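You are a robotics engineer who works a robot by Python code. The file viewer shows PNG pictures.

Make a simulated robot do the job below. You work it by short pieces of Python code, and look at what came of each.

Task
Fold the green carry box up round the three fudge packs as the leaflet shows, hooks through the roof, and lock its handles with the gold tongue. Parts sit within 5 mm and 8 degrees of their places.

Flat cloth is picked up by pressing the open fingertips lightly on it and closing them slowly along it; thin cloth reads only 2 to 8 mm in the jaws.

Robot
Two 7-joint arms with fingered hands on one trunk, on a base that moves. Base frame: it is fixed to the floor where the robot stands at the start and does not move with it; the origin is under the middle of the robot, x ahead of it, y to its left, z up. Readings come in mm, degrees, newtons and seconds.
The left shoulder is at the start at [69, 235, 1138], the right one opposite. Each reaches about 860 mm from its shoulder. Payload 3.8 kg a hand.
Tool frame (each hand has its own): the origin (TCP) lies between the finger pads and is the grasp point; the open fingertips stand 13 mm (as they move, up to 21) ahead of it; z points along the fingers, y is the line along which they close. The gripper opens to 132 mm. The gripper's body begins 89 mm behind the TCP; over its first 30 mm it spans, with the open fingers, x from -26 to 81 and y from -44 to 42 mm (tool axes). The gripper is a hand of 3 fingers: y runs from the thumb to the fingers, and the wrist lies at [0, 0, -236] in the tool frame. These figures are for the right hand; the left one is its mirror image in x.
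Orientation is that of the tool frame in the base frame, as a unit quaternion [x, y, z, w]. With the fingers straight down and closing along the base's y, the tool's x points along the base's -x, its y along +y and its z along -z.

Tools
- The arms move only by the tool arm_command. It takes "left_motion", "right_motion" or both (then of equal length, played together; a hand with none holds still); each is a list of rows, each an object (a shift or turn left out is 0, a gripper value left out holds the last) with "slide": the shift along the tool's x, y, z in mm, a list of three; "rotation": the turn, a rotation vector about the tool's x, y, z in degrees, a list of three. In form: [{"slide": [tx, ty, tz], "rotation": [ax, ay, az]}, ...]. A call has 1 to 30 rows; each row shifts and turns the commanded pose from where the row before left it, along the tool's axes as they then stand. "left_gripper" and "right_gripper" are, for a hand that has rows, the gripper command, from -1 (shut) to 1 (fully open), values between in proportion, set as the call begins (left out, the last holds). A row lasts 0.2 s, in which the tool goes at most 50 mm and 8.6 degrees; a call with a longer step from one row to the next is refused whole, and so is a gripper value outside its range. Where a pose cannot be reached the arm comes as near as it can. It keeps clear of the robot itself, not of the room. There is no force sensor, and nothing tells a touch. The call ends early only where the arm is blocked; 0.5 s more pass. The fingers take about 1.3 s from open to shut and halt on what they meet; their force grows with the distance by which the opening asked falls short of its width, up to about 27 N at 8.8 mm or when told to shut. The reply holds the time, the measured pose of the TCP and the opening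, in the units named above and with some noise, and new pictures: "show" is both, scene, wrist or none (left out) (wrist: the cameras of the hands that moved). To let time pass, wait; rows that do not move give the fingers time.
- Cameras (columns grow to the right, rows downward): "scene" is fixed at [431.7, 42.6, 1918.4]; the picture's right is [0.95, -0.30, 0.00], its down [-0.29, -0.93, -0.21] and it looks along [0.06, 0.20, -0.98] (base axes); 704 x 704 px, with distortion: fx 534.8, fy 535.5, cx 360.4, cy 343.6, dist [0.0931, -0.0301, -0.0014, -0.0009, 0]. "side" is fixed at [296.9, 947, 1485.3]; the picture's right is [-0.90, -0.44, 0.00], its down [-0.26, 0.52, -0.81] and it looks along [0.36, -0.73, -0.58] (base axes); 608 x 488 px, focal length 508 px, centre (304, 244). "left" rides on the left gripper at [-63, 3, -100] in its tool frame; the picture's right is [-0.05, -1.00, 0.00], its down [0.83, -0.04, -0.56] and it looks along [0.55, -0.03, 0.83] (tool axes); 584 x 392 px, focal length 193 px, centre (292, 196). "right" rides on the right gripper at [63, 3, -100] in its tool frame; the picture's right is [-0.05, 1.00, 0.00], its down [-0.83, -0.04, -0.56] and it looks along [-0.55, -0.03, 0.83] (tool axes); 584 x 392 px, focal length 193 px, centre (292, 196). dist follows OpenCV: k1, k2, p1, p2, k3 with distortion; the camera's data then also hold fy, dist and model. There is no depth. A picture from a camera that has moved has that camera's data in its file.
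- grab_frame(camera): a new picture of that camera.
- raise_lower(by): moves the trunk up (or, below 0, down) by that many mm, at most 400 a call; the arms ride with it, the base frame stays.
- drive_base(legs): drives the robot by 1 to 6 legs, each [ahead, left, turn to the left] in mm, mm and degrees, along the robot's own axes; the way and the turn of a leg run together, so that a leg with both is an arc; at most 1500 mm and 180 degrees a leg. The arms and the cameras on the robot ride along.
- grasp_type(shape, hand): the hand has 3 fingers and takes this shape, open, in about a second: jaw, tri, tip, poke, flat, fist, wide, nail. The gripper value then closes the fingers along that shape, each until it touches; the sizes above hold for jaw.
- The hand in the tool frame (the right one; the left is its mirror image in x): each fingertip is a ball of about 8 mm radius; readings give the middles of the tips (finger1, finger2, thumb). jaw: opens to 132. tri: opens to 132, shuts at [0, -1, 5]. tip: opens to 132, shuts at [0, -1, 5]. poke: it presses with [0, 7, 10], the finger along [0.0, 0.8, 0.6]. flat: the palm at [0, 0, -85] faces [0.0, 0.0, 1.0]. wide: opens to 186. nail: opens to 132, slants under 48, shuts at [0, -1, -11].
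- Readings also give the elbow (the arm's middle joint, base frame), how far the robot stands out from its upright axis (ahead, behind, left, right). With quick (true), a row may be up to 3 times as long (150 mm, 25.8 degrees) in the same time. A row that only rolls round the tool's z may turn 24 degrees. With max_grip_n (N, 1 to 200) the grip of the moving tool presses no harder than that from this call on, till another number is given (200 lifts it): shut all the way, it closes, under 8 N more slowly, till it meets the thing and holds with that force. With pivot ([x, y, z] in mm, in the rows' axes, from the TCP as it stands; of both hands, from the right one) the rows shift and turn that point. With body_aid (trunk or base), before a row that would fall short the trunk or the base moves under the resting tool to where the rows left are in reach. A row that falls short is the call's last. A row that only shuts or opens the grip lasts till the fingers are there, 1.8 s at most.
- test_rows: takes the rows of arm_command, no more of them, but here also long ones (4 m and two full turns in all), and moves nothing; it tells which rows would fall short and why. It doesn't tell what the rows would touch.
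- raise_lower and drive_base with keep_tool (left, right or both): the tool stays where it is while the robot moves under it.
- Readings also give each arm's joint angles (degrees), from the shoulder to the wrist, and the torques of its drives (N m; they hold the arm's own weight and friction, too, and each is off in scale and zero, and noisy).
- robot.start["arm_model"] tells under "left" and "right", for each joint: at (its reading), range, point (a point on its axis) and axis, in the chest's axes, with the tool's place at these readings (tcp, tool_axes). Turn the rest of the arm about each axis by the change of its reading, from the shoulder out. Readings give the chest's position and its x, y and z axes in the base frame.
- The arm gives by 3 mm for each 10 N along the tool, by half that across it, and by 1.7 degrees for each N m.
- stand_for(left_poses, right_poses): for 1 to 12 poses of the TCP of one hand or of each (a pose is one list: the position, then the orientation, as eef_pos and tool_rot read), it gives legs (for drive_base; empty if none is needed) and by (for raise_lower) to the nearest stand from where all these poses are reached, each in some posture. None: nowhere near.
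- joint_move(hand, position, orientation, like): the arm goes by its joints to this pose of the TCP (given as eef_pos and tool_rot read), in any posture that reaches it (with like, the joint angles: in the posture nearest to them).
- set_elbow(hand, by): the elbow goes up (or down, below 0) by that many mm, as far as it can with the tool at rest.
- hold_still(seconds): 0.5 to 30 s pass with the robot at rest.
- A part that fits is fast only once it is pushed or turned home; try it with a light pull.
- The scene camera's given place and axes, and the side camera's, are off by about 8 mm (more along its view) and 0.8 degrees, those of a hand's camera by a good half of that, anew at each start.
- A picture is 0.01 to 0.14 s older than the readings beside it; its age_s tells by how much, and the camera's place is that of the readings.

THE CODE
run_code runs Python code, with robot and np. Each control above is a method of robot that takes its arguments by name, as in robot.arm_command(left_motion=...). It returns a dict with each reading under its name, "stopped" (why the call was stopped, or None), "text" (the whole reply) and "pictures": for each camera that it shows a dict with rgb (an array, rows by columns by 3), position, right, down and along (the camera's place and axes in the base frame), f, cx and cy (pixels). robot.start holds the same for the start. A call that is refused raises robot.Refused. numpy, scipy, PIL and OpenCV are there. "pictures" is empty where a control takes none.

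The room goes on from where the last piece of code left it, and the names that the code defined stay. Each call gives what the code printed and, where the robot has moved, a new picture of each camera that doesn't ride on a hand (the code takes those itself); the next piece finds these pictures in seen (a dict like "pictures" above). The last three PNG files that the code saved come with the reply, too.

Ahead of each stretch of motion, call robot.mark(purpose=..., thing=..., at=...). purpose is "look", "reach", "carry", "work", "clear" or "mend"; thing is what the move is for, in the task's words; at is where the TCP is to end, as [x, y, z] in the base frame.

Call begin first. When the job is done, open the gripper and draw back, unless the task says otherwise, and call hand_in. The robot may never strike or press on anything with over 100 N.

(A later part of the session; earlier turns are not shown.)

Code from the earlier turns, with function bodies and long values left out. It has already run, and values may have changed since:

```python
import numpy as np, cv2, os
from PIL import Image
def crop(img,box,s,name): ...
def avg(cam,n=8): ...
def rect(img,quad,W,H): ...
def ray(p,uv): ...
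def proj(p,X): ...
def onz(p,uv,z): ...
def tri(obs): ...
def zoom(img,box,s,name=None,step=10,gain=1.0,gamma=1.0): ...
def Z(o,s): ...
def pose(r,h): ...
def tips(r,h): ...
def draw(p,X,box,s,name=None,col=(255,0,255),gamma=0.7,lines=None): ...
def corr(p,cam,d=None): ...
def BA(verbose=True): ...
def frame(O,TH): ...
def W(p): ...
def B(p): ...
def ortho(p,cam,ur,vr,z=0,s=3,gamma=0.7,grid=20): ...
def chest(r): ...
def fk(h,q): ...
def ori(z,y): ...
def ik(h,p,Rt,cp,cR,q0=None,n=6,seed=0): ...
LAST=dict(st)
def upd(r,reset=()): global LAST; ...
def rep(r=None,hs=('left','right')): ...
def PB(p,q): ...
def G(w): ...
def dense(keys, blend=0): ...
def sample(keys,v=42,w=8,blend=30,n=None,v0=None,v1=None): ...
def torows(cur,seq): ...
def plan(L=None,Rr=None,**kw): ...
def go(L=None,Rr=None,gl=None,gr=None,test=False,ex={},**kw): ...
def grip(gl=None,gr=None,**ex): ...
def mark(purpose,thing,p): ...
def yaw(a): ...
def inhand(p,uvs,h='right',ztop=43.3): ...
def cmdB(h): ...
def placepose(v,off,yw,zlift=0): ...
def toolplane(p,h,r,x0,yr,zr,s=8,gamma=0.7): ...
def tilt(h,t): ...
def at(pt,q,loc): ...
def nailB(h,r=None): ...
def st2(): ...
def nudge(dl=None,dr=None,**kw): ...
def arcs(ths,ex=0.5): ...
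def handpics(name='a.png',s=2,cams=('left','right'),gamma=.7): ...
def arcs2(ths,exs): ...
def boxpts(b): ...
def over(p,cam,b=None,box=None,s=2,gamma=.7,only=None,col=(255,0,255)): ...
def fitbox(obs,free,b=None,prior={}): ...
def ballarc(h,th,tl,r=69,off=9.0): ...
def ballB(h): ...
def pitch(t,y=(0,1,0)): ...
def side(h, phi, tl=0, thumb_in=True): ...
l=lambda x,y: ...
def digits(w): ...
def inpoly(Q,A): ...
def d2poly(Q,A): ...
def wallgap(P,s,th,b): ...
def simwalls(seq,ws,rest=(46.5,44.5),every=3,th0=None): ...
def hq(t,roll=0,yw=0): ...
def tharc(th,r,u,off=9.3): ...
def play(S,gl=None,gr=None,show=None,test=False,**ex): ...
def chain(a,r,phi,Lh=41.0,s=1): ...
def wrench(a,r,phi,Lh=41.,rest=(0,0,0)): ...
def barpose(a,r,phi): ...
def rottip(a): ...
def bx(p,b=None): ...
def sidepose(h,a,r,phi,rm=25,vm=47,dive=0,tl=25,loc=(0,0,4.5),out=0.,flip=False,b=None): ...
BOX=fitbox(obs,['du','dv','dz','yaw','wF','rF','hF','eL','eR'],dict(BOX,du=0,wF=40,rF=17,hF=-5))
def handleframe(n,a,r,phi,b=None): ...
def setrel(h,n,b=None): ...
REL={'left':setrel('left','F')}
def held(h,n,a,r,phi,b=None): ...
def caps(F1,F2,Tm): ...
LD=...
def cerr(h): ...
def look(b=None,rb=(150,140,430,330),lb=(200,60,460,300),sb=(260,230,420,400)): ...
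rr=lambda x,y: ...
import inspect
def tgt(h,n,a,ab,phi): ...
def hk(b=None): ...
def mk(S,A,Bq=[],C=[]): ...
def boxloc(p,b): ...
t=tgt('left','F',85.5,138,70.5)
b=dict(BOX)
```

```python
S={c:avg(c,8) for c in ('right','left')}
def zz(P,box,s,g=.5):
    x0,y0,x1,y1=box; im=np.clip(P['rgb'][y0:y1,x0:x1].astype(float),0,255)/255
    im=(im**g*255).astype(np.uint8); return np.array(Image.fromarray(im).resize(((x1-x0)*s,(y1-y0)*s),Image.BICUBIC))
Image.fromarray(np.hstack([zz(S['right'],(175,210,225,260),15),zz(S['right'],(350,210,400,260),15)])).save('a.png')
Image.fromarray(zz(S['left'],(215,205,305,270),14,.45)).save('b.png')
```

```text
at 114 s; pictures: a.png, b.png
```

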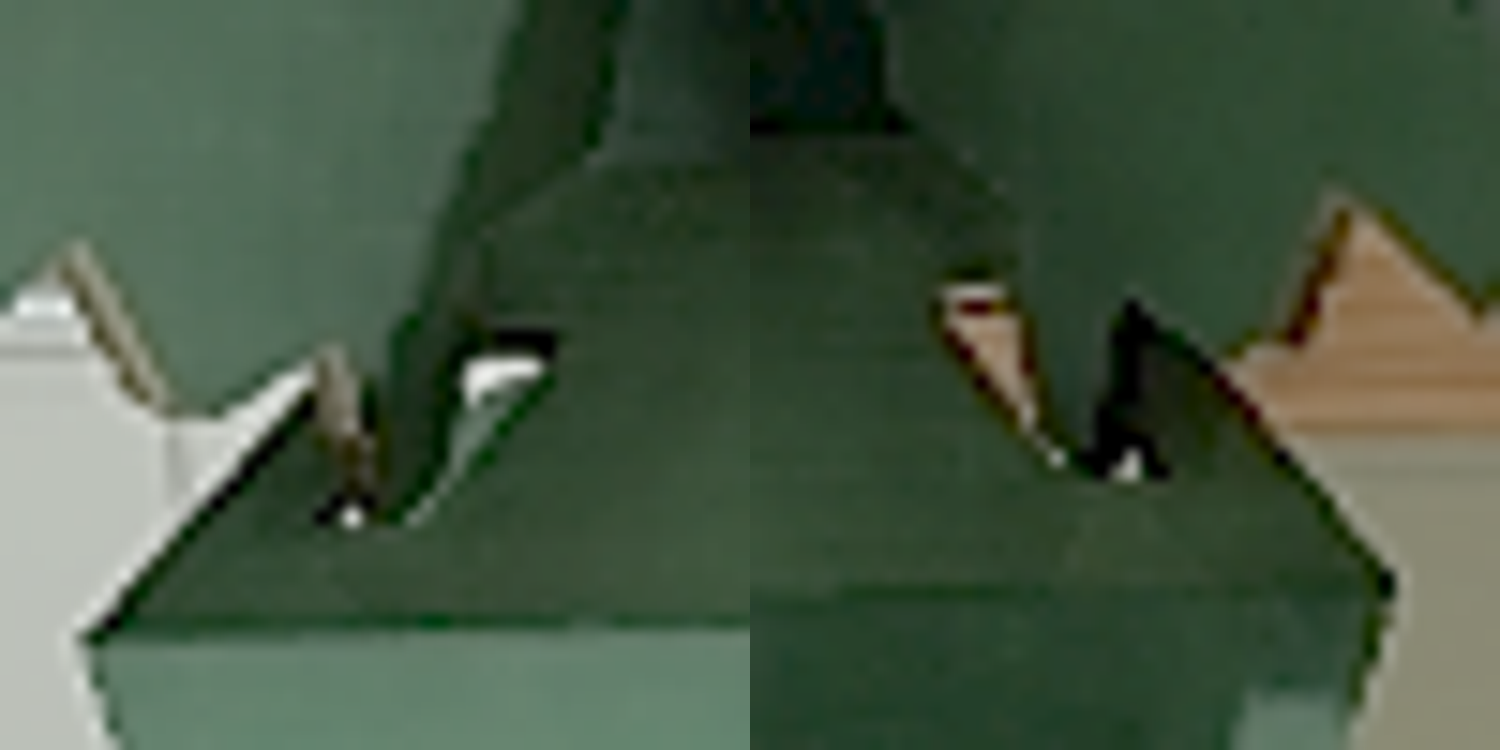

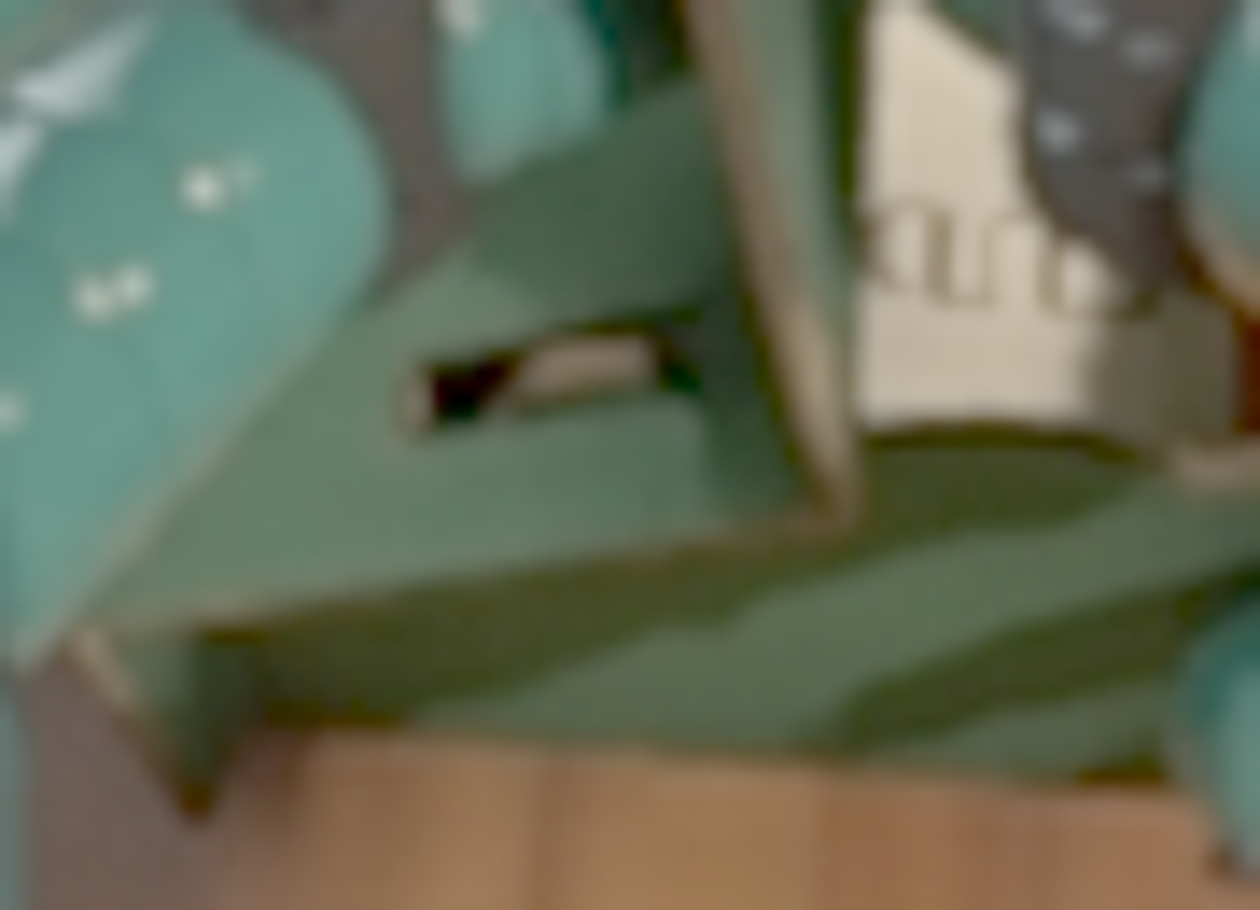

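```python
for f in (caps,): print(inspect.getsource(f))
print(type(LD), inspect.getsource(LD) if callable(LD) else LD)
for a,ab in ((85.5,145),(85.8,151.5),(90,150.5),(91,150)):
    p,q=held('left','F',a,ab-a,70.5); print(a,ab,p,chain(a,ab-a,70.5)[2])
```

```text
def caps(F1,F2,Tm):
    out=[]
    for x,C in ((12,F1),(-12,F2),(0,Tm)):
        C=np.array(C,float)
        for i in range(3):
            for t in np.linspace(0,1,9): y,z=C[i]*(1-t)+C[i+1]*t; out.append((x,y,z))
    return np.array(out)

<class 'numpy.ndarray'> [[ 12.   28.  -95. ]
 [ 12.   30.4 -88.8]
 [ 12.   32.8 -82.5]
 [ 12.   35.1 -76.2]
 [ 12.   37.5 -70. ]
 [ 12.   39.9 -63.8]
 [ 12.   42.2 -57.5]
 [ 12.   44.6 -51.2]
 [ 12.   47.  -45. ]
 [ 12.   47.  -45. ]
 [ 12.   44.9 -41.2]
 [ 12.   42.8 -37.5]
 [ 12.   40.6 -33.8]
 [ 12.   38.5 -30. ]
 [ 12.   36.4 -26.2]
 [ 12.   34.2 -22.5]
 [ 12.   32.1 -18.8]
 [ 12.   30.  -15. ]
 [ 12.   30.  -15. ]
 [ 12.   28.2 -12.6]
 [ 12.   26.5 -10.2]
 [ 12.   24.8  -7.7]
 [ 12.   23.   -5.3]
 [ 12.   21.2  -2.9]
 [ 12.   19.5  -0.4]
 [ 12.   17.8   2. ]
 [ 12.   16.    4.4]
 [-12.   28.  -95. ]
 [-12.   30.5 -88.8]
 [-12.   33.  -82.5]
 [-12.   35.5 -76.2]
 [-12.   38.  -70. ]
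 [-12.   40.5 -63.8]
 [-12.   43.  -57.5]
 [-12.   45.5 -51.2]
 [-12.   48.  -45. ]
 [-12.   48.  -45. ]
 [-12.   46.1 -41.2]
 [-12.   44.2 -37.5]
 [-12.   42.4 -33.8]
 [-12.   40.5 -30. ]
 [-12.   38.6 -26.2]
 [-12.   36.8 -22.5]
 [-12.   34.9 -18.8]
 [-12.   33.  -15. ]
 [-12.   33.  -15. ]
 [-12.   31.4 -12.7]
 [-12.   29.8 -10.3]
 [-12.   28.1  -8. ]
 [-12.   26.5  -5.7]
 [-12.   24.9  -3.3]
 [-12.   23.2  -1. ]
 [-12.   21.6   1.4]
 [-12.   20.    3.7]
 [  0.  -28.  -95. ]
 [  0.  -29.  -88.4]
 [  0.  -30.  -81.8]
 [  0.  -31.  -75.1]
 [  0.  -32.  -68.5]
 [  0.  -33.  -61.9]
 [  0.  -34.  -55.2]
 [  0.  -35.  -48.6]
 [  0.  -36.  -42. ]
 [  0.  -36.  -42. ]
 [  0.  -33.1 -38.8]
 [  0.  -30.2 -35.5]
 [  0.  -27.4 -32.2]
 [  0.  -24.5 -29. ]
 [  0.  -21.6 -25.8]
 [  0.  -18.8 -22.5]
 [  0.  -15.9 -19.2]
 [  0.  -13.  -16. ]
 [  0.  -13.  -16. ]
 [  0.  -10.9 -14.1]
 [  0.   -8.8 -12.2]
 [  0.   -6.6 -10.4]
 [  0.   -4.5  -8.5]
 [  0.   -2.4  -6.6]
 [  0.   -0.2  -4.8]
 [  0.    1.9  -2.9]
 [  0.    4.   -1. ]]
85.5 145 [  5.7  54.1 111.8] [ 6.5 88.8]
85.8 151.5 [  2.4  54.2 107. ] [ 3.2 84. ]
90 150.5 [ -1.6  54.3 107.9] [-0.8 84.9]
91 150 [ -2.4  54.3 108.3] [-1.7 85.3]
at 114 s; pictures: none, as the robot has not moved
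```

```python
from scipy.spatial.distance import cdist
RD,lab=digits(141)
pr,qr=pose(LAST,'right'); RDb=B(pr+qr.apply(RD))
palm=np.array([(x,y,z) for x in (-20,0,20) for y in (-30,0,30) for z in (-100,-120)])
for a,ab in ((85.5,138),(85.5,145),(85.8,151.5),(90,150.5),(92,150)):
    p,q=held('left','F',a,ab-a,70.5); P=p+q.apply(LD)
    D=cdist(P,RDb); i,j=np.unravel_index(D.argmin(),D.shape)
    o=boxpts(BOX)['eL']; E=np.concatenate([np.linspace(o[k],o[k+1],8) for k in range(len(o)-1)])
    D2=cdist(P,E); i2,j2=np.unravel_index(D2.argmin(),D2.shape)
    print(a,ab,'hand-hand',D.min().round(1),LD[i],lab[j],'wall',D2.min().round(1),LD[i2],E[j2])
ts=[tgt('left','F',85.5,145,70.5),tgt('left','F',85.8,151.5,70.5),tgt('left','F',90,150.5,70.5)]
go(L=ts,test=True,v=5,blend=1)
```

```text
85.5 138 hand-hand 46.9 [  0.  -24.5 -29. ] f2.1.1 wall 24.2 [12.  21.2 -2.9] [21.6 73.  82.8]
85.5 145 hand-hand 41.1 [  0.  -24.5 -29. ] f2.1.1 wall 19.2 [12.  23.  -5.3] [21.6 73.  82.8]
85.8 151.5 hand-hand 35.6 [  0.  -21.6 -25.8] f2.1.2 wall 14.2 [12.  24.8 -7.7] [21.6 73.  82.8]
90 150.5 hand-hand 33.3 [  0.  -21.6 -25.8] f2.1.1 wall 14.3 [ 12.   26.5 -10.2] [21.6 73.  82.8]
92 150 hand-hand 32.1 [  0.  -21.6 -25.8] f2.1.1 wall 14.5 [ 12.   26.5 -10.2] [21.6 73.  82.8]
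4 rows; every row is in reach
left fingertips at the last pose, as now bent (base frame): [[490.0, 482.0, 1015.0], [479.0, 490.0, 994.0], [470.0, 487.0, 1009.0]]
at 114 s; pictures: scene, side
```

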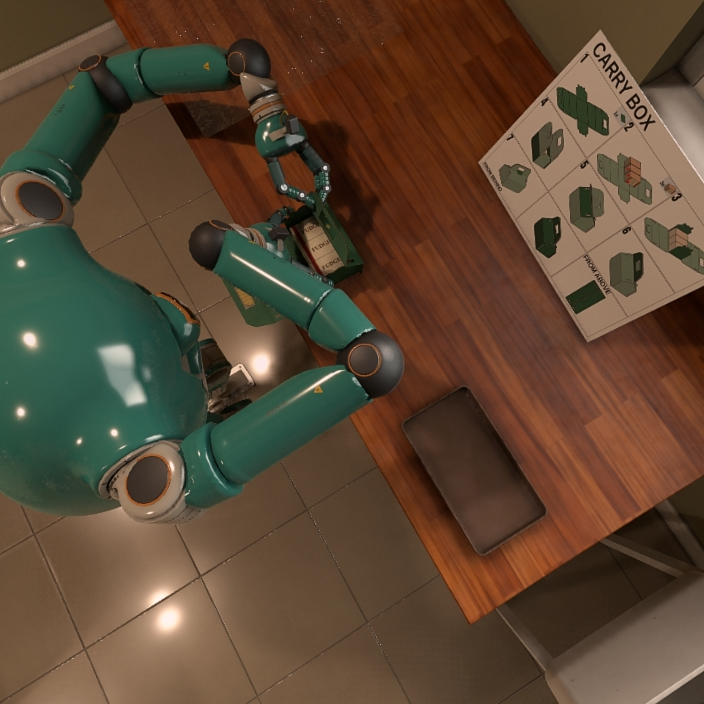

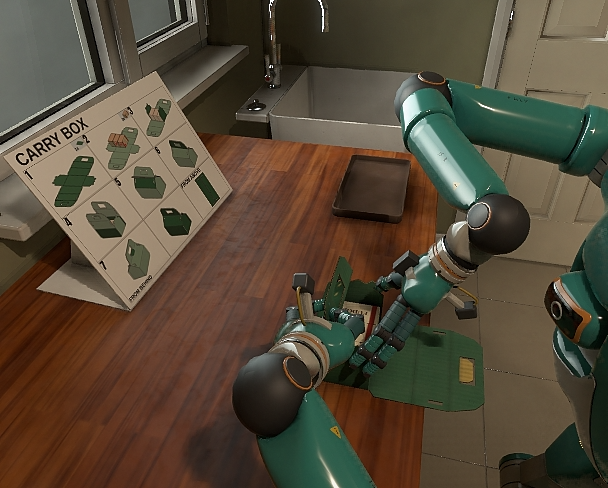

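```python
ts=[tgt('left','F',85.5,145,70.5),tgt('left','F',85.8,151.5,70.5)]
mark('work','far roof onto the hooks',ts[-1][0])
r=go(L=ts,n=4,blend=1)
print(LAST['right_fingertips'],LAST['left_fingertips'])
b=dict(BOX); b.update(wF=85.8,rF=151.5-85.8,hF=70.5-151.5)
def hk2(b=None):
    S={c:avg(c,6) for c in ('right','left')}
    Image.fromarray(np.hstack([zz(S['right'],(170,205,225,260),14),zz(S['right'],(350,205,405,260),14)])).save('a.png')
    Image.fromarray(zz(S['left'],(205,195,305,270),12,.45)).save('b.png')
    Image.fromarray(over(S['right'],'right',b,box=(150,140,430,330),s=5,gamma=.6)).save('c.png')
    return S
S=hk2(b)
```

```text
t 115.0 stopped None
left: B[  3.3  54.9 110.1] z[-0.1, -0.91, -0.41] y[0.98, -0.02, -0.2] w 5.9 J [  57.6   60.4  -21.7  106.2  -56.5   67.8 -130.2] err [-0.5 -0.2  5.9] 0.4
[[11.7, 78.8, 2.8], [-11.9, 79.4, 2.3], [0.0, -80.2, 0.9]] [[-12.2, 20.1, 4.4], [11.4, 16.7, 4.9], [-0.1, 4.7, 0.6]]
at 115 s; pictures: scene, side, a.png, b.png, c.png
```

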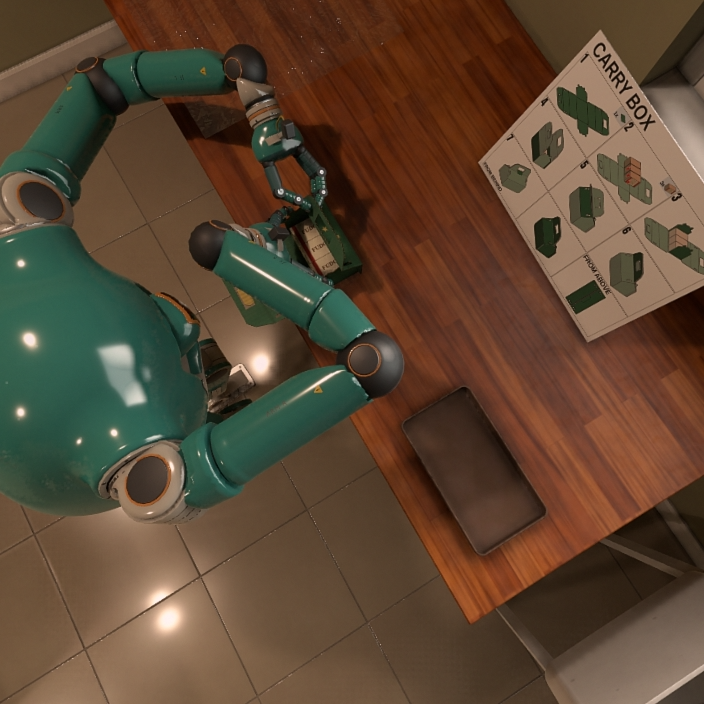

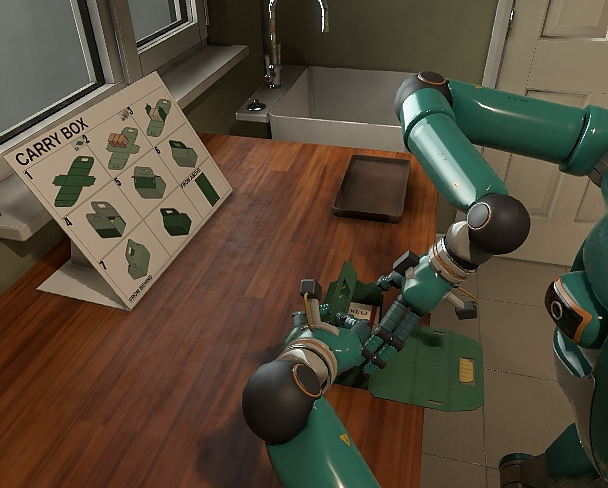

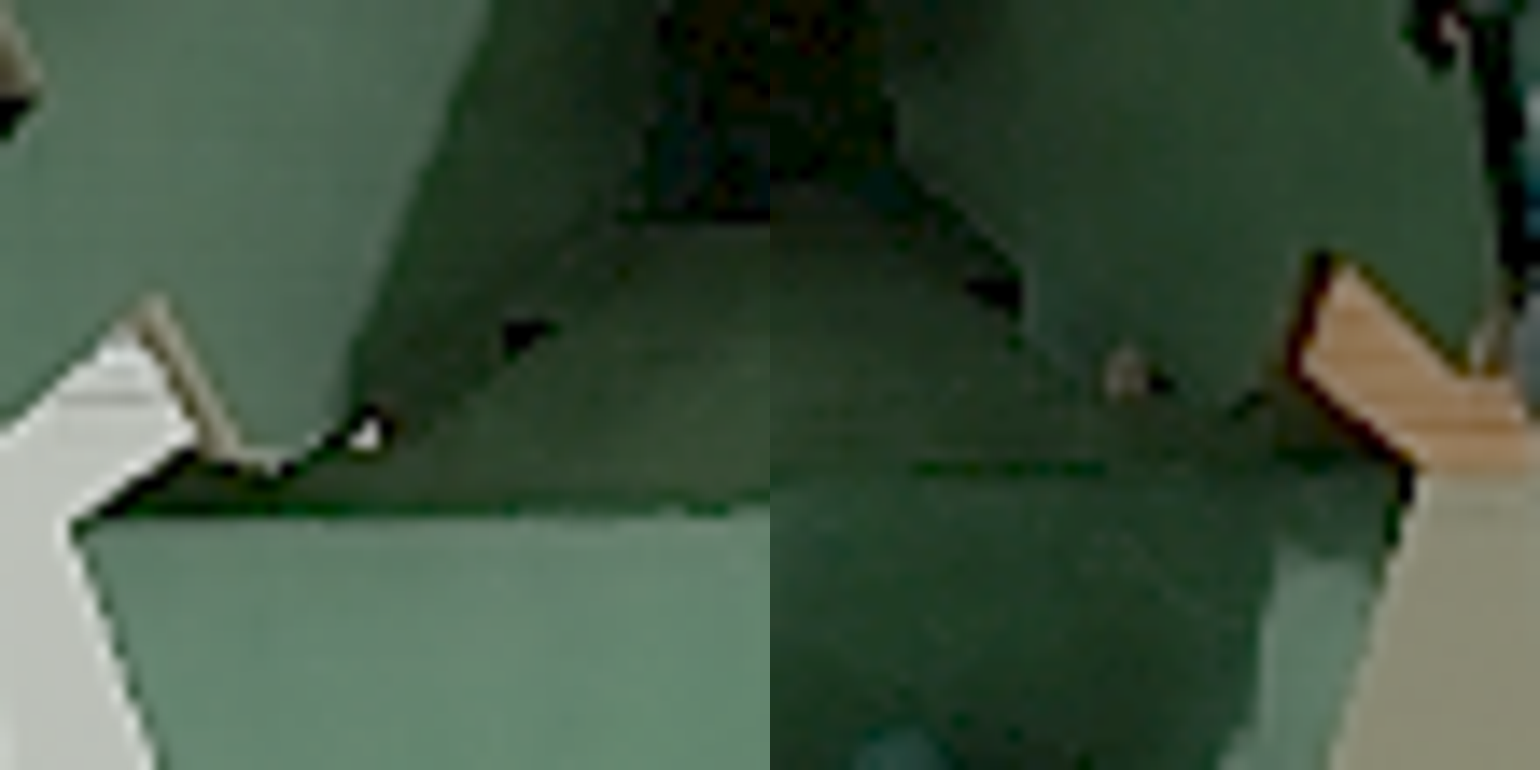

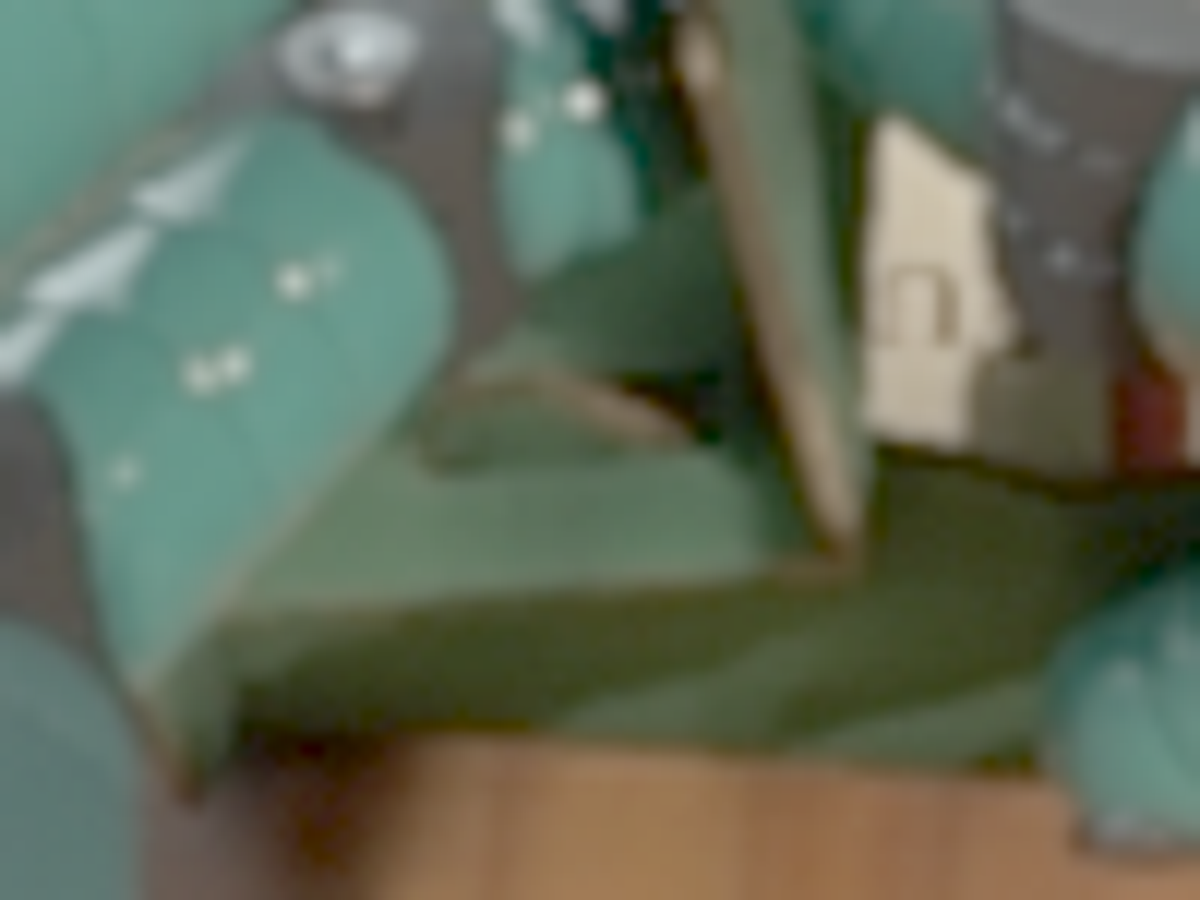

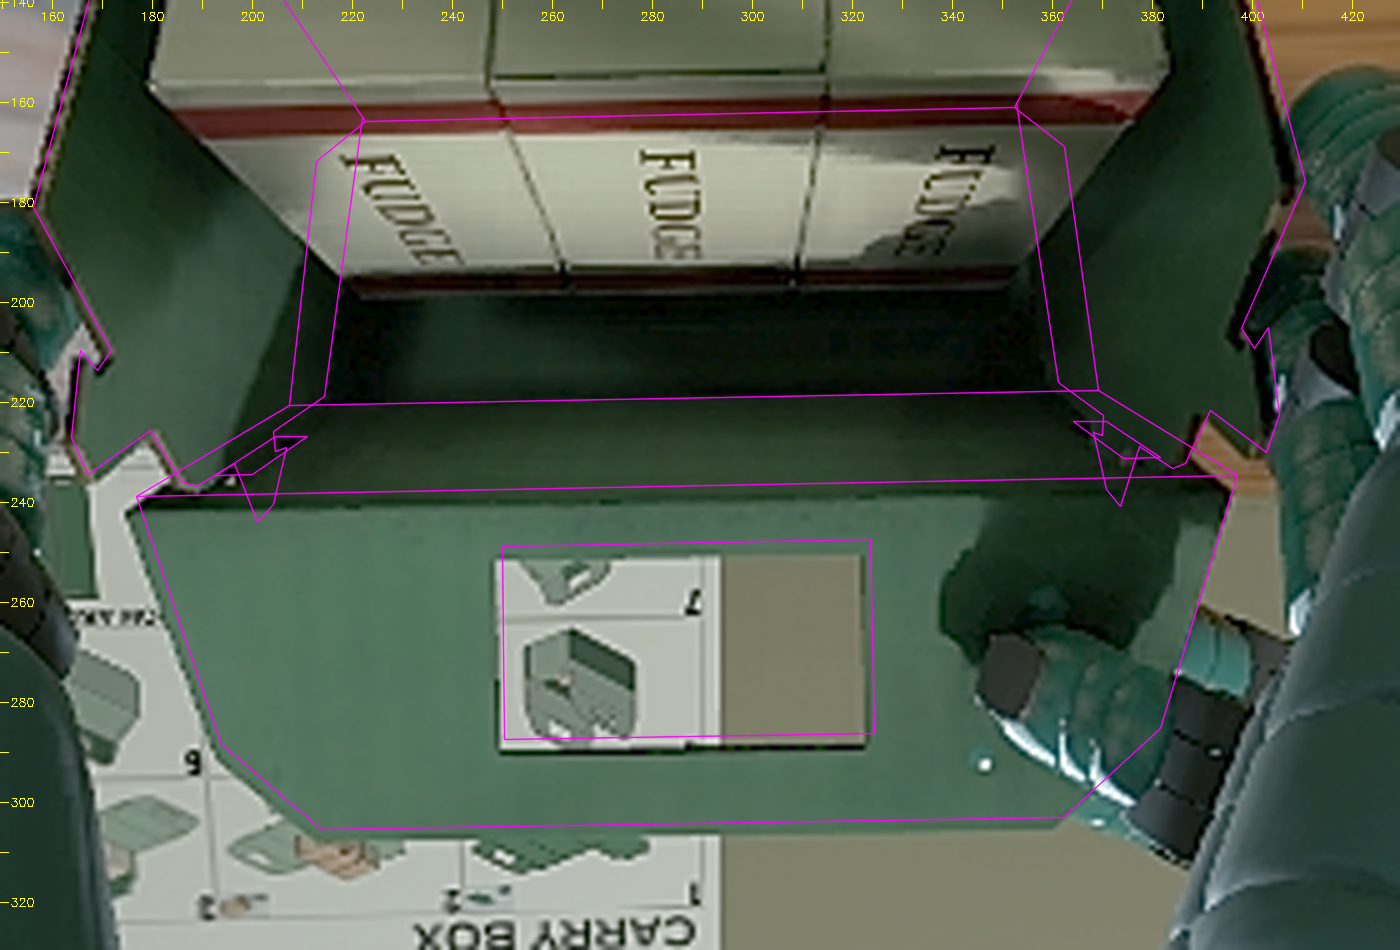

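```python
z5=Z((150,140),5); z14a=Z((170,205),14); z14b=Z((295,205),14)
Pr=S['right']
obs=[('right',Pr,k,i,z5(*uv)) for k,i,uv in [('oF',3,(495,558)),('oF',0,(862,553)),('oF',1,(865,748)),('oF',2,(498,753)),('eR',16,(30,200)),('eL',16,(1290,190)),('eR',11,(88,476))]]
obs+=[('right',Pr,k,i,z14a(*uv)) for k,i,uv in [('rF',2,(68,528)),('eR',10,(152,300)),('eR',9,(235,462)),('eR',8,(275,468)),('sFR',0,(558,326))]]
obs+=[('right',Pr,k,i,z14b(*uv)) for k,i,uv in [('rF',1,(1416,465)),('eL',10,(1335,262)),('eL',11,(1468,372)),('sFL',0,(962,287))]]
b1=fitbox(obs,['du','dv','dz','yaw','eL','eR','wF','rF','hF'],b,prior=dict(du=2,dz=1,eL=1,eR=1))
def barb(b):
    H=chain(b['wF'],b['rF'],70)[1]; d=np.array([28.3,72.2])-H; a=np.radians(b['wF']+b['rF'])
    return 's',round(d@[np.cos(a),np.sin(a)],1),'above',round(d@[np.sin(a),-np.cos(a)],1)
print(barb(b1), b1['wF']+b1['rF'], LAST['left_joint torques'])
print(barb(dict(wF=90,rF=60)))
```

```text
{'du': -2.0, 'dv': 4.0, 'dz': -2.3, 'yaw': -1.9, 'eL': 90.3, 'eR': 90.5, 'wF': 86.7, 'rF': 62.8, 'hF': -80.2} res [-0.2  0.5  0.2  0.3  0.3 -0.3 -0.2 -0.   0.5  2.1  0.4 -0.3  0.4  0.4  0.1 -0.7 -0.7  0.3 -0.4 -1.1 -0.3 -0.6 -0.2  0.1  0.  -0.  -0.9 -0.7  0.4 -0.  -0.2
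  0.2  0.1  0.4  0.3  0.8]
('s', np.float64(21.5), 'above', np.float64(1.2)) 149.46314196170474 [9.18, 8.33, 2.99, 1.51, -0.59, 0.36, 0.1]
('s', np.float64(18.4), 'above', np.float64(3.1))
at 115 s; pictures: none, as the robot has not moved
```

```python
BOX.update(b1)
p,q=cmdB('left')
ts=[(p+[0,0,-2.5],q),(p+[-5,0,-2.2],q)]
mark('work','far roof locked under the barbs',ts[-1][0])
r=go(L=ts,n=5,blend=0.5)
print(LAST['right_fingertips'],LAST['left_fingertips'],LAST['left_joint torques'])
b=dict(BOX); b.update(wF=90,rF=60.5,hF=70-150.5)
S=hk2(b)
```

```text
t 116.5 stopped None
left: B[ -0.8  54.3 107.5] z[-0.1, -0.91, -0.41] y[0.98, -0.02, -0.2] w 6.4 J [  56.7   60.8  -21.3  107.3  -56.5   67.2 -130.2] err [ 0.4 -0.7  5.5] 0.6
[[11.7, 78.8, 2.8], [-11.8, 77.4, 1.9], [0.0, -80.2, 0.9]] [[-12.2, 20.1, 4.4], [11.4, 16.7, 4.9], [0.0, 5.1, -0.1]] [7.54, 9.13, 1.92, 1.81, -0.41, 1.62, 0.2]
at 116 s; pictures: scene, side, a.png, b.png, c.png
```

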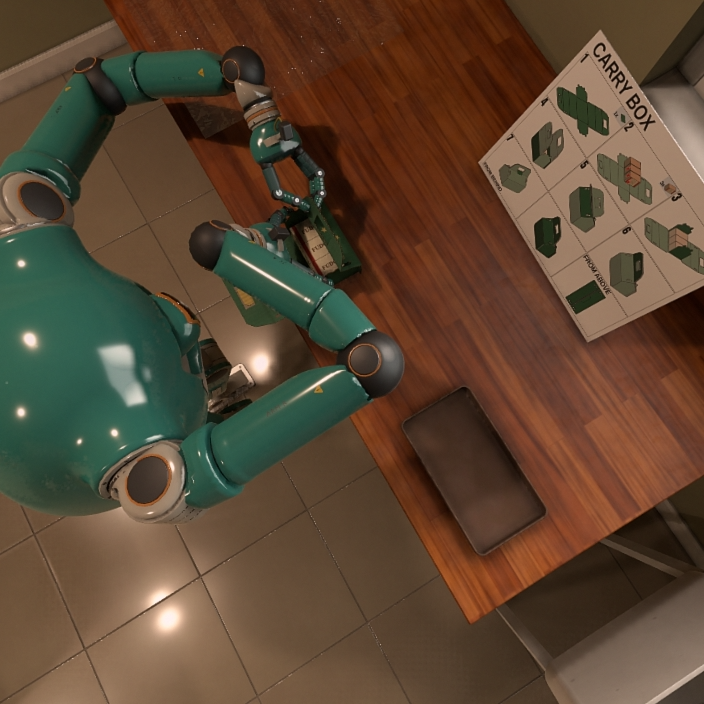

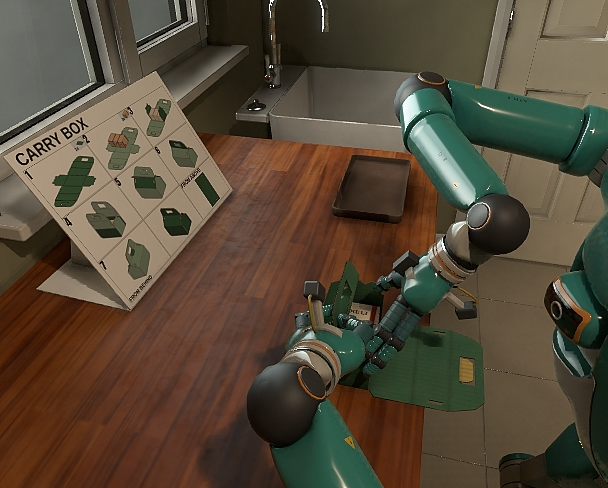

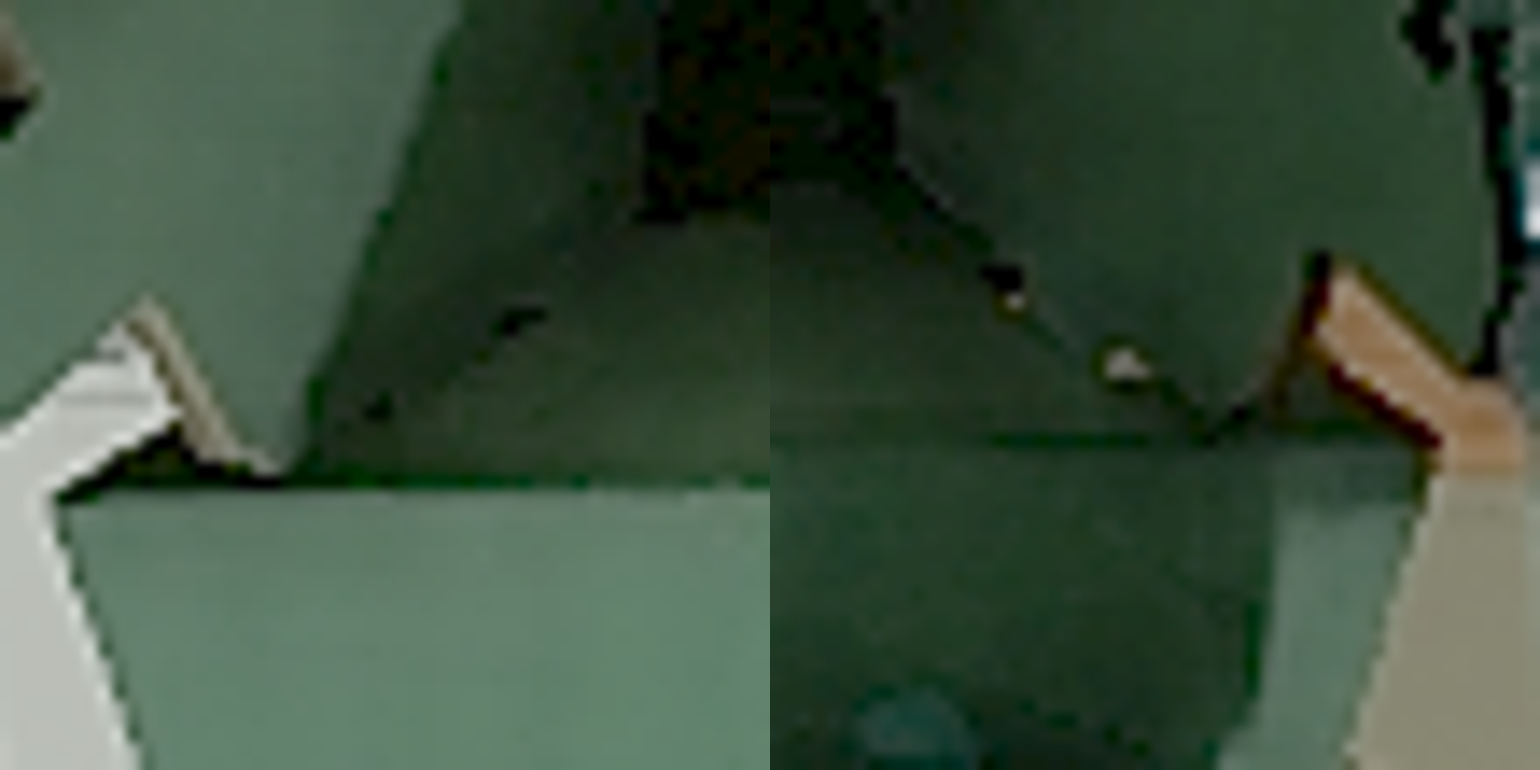

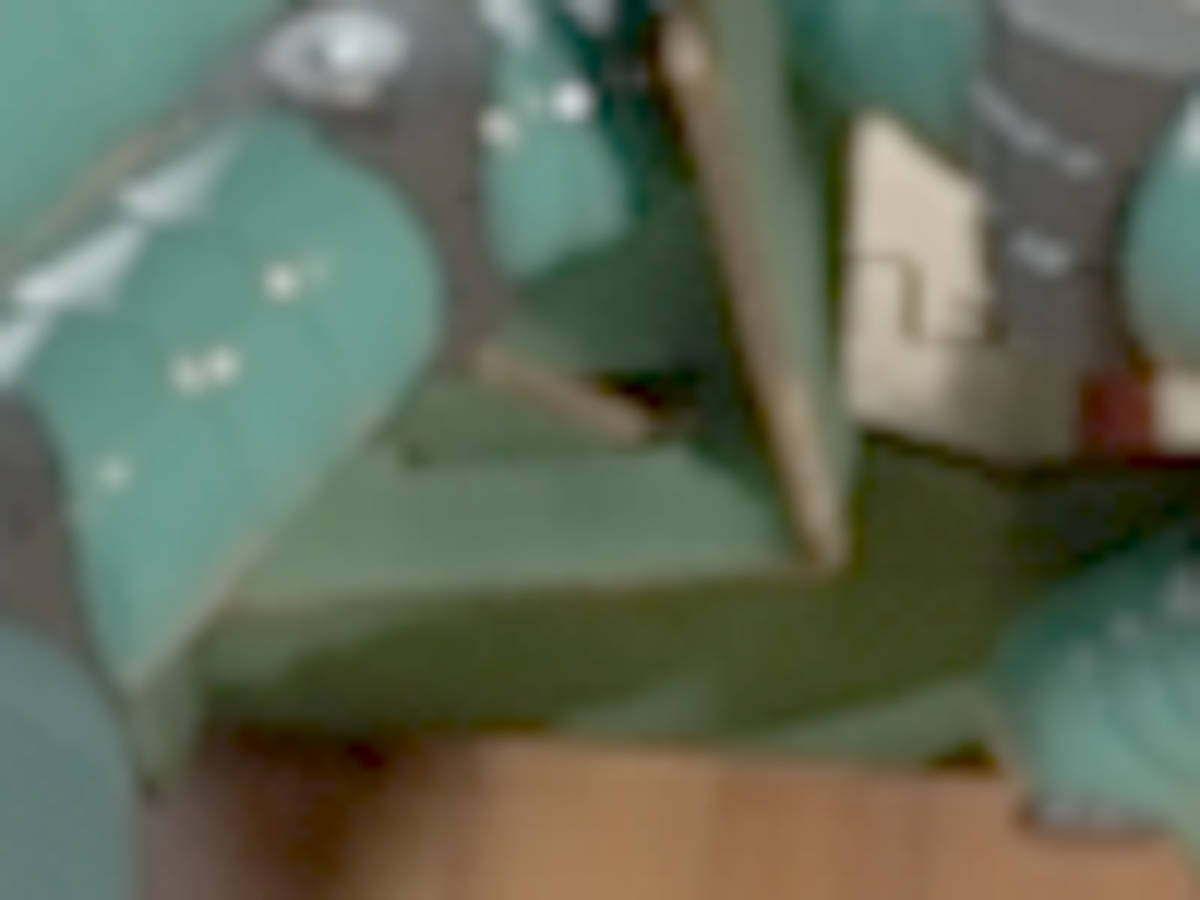

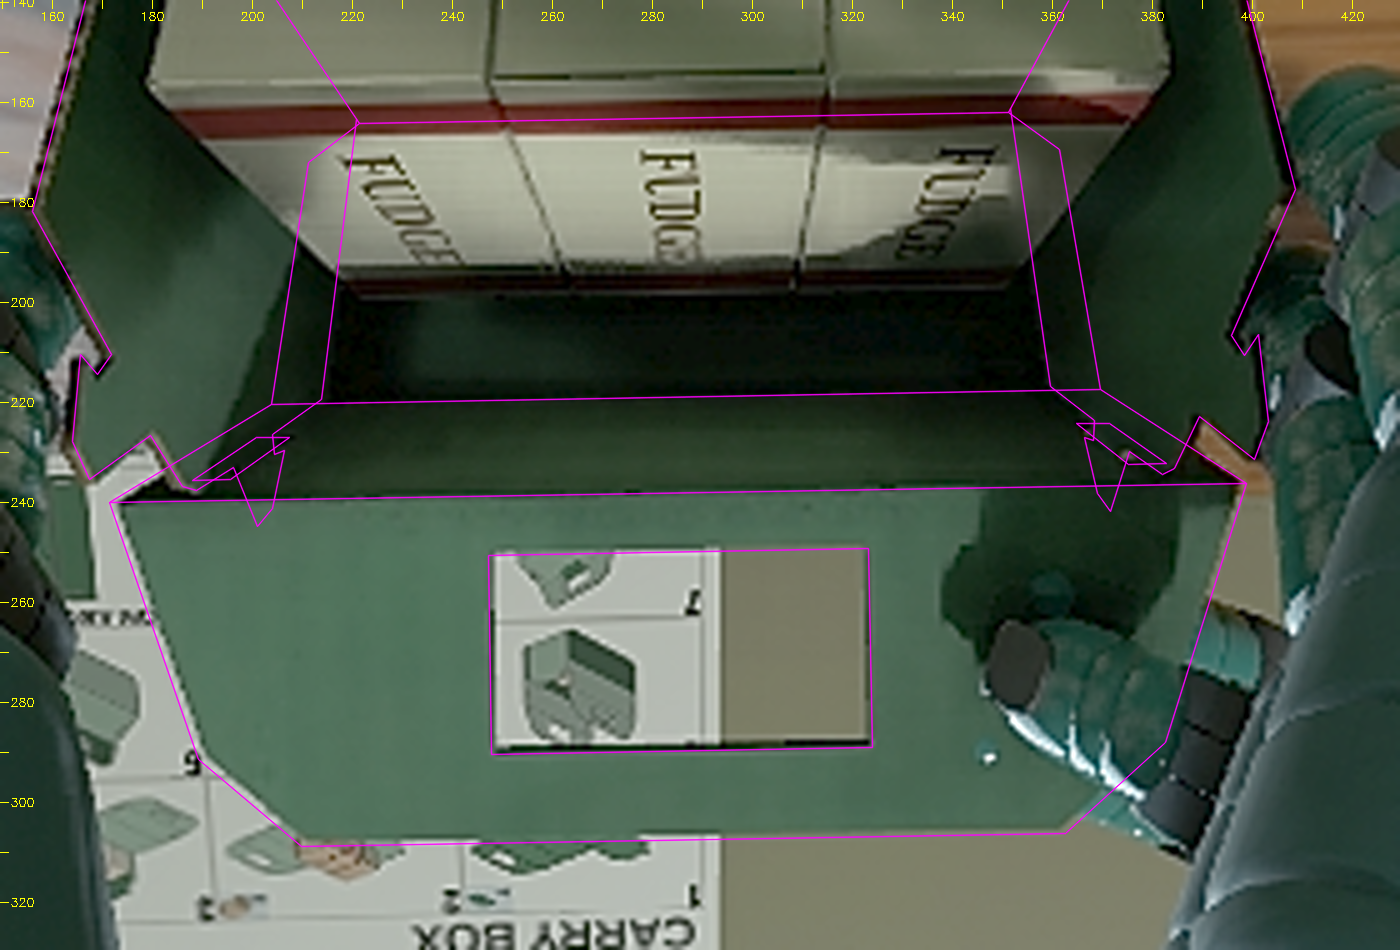

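```python
Pr=S['right']
obs=[('right',Pr,k,i,z5(*uv)) for k,i,uv in [('oF',3,(492,553)),('oF',0,(868,548)),('oF',1,(871,745)),('oF',2,(494,750)),('eR',16,(30,200)),('eL',16,(1290,190)),('eR',11,(88,476))]]
obs+=[('right',Pr,k,i,z14a(*uv)) for k,i,uv in [('rF',2,(52,502)),('eR',10,(150,300)),('eR',9,(235,462)),('eR',8,(275,468)),('sFR',0,(548,314))]]
obs+=[('right',Pr,k,i,z14b(*uv)) for k,i,uv in [('rF',1,(1440,440)),('eL',10,(1335,262)),('eL',11,(1468,372)),('sFL',0,(980,272))]]
b1=fitbox(obs,['du','dv','dz','yaw','eL','eR','wF','rF','hF'],b,prior=dict(du=2,dz=1,eL=1,eR=1))
print(barb(b1), b1['wF']+b1['rF'])
```

```text
{'du': -2.2, 'dv': 4.1, 'dz': -2.5, 'yaw': -1.8, 'eL': 90.7, 'eR': 90.6, 'wF': 88.0, 'rF': 62.7, 'hF': -80.4} res [ 0.1  0.1 -0.2 -0.2  0.1 -0.1  0.1  0.2  0.4  2.   0.6 -0.5  0.4  0.5 -0.2 -0.4 -0.5  0.3 -0.3 -1.  -0.2 -0.5 -0.1  0.2  0.2  0.1 -0.9 -0.6  0.3  0.1 -0.4
  0.5 -0.1 -0.1  0.4  0. ]
('s', np.float64(20.2), 'above', np.float64(2.4)) 150.7489565814476
at 116 s; pictures: none, as the robot has not moved
```

```python
BOX.update(b1)
r=nudge(dl=np.array([-3.2,0,0.6]),n=2)
print(LAST['right_fingertips'],LAST['left_fingertips'],LAST['left_joint torques'])
b=dict(BOX); b.update(wF=90,rF=60,hF=70-150)
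S=hk2(b)
```

```text
t 117.3 stopped None
left: B[ -2.4  53.4 107.6] z[-0.09, -0.91, -0.41] y[0.98, -0.01, -0.19] w 6.6 J [  56.3   61.1  -21.   108.1  -56.6   66.8 -129.9] err [ 2.  -1.7  5. ] 0.8
[[11.7, 78.8, 2.8], [-12.2, 79.3, 2.2], [0.0, -80.2, 0.9]] [[-12.5, 20.3, 3.5], [11.5, 17.9, 4.7], [-1.0, 5.2, -1.1]] [7.41, 8.85, 1.6, 2.48, -0.28, 1.71, 0.27]
at 117 s; pictures: scene, side, a.png, b.png, c.png
```

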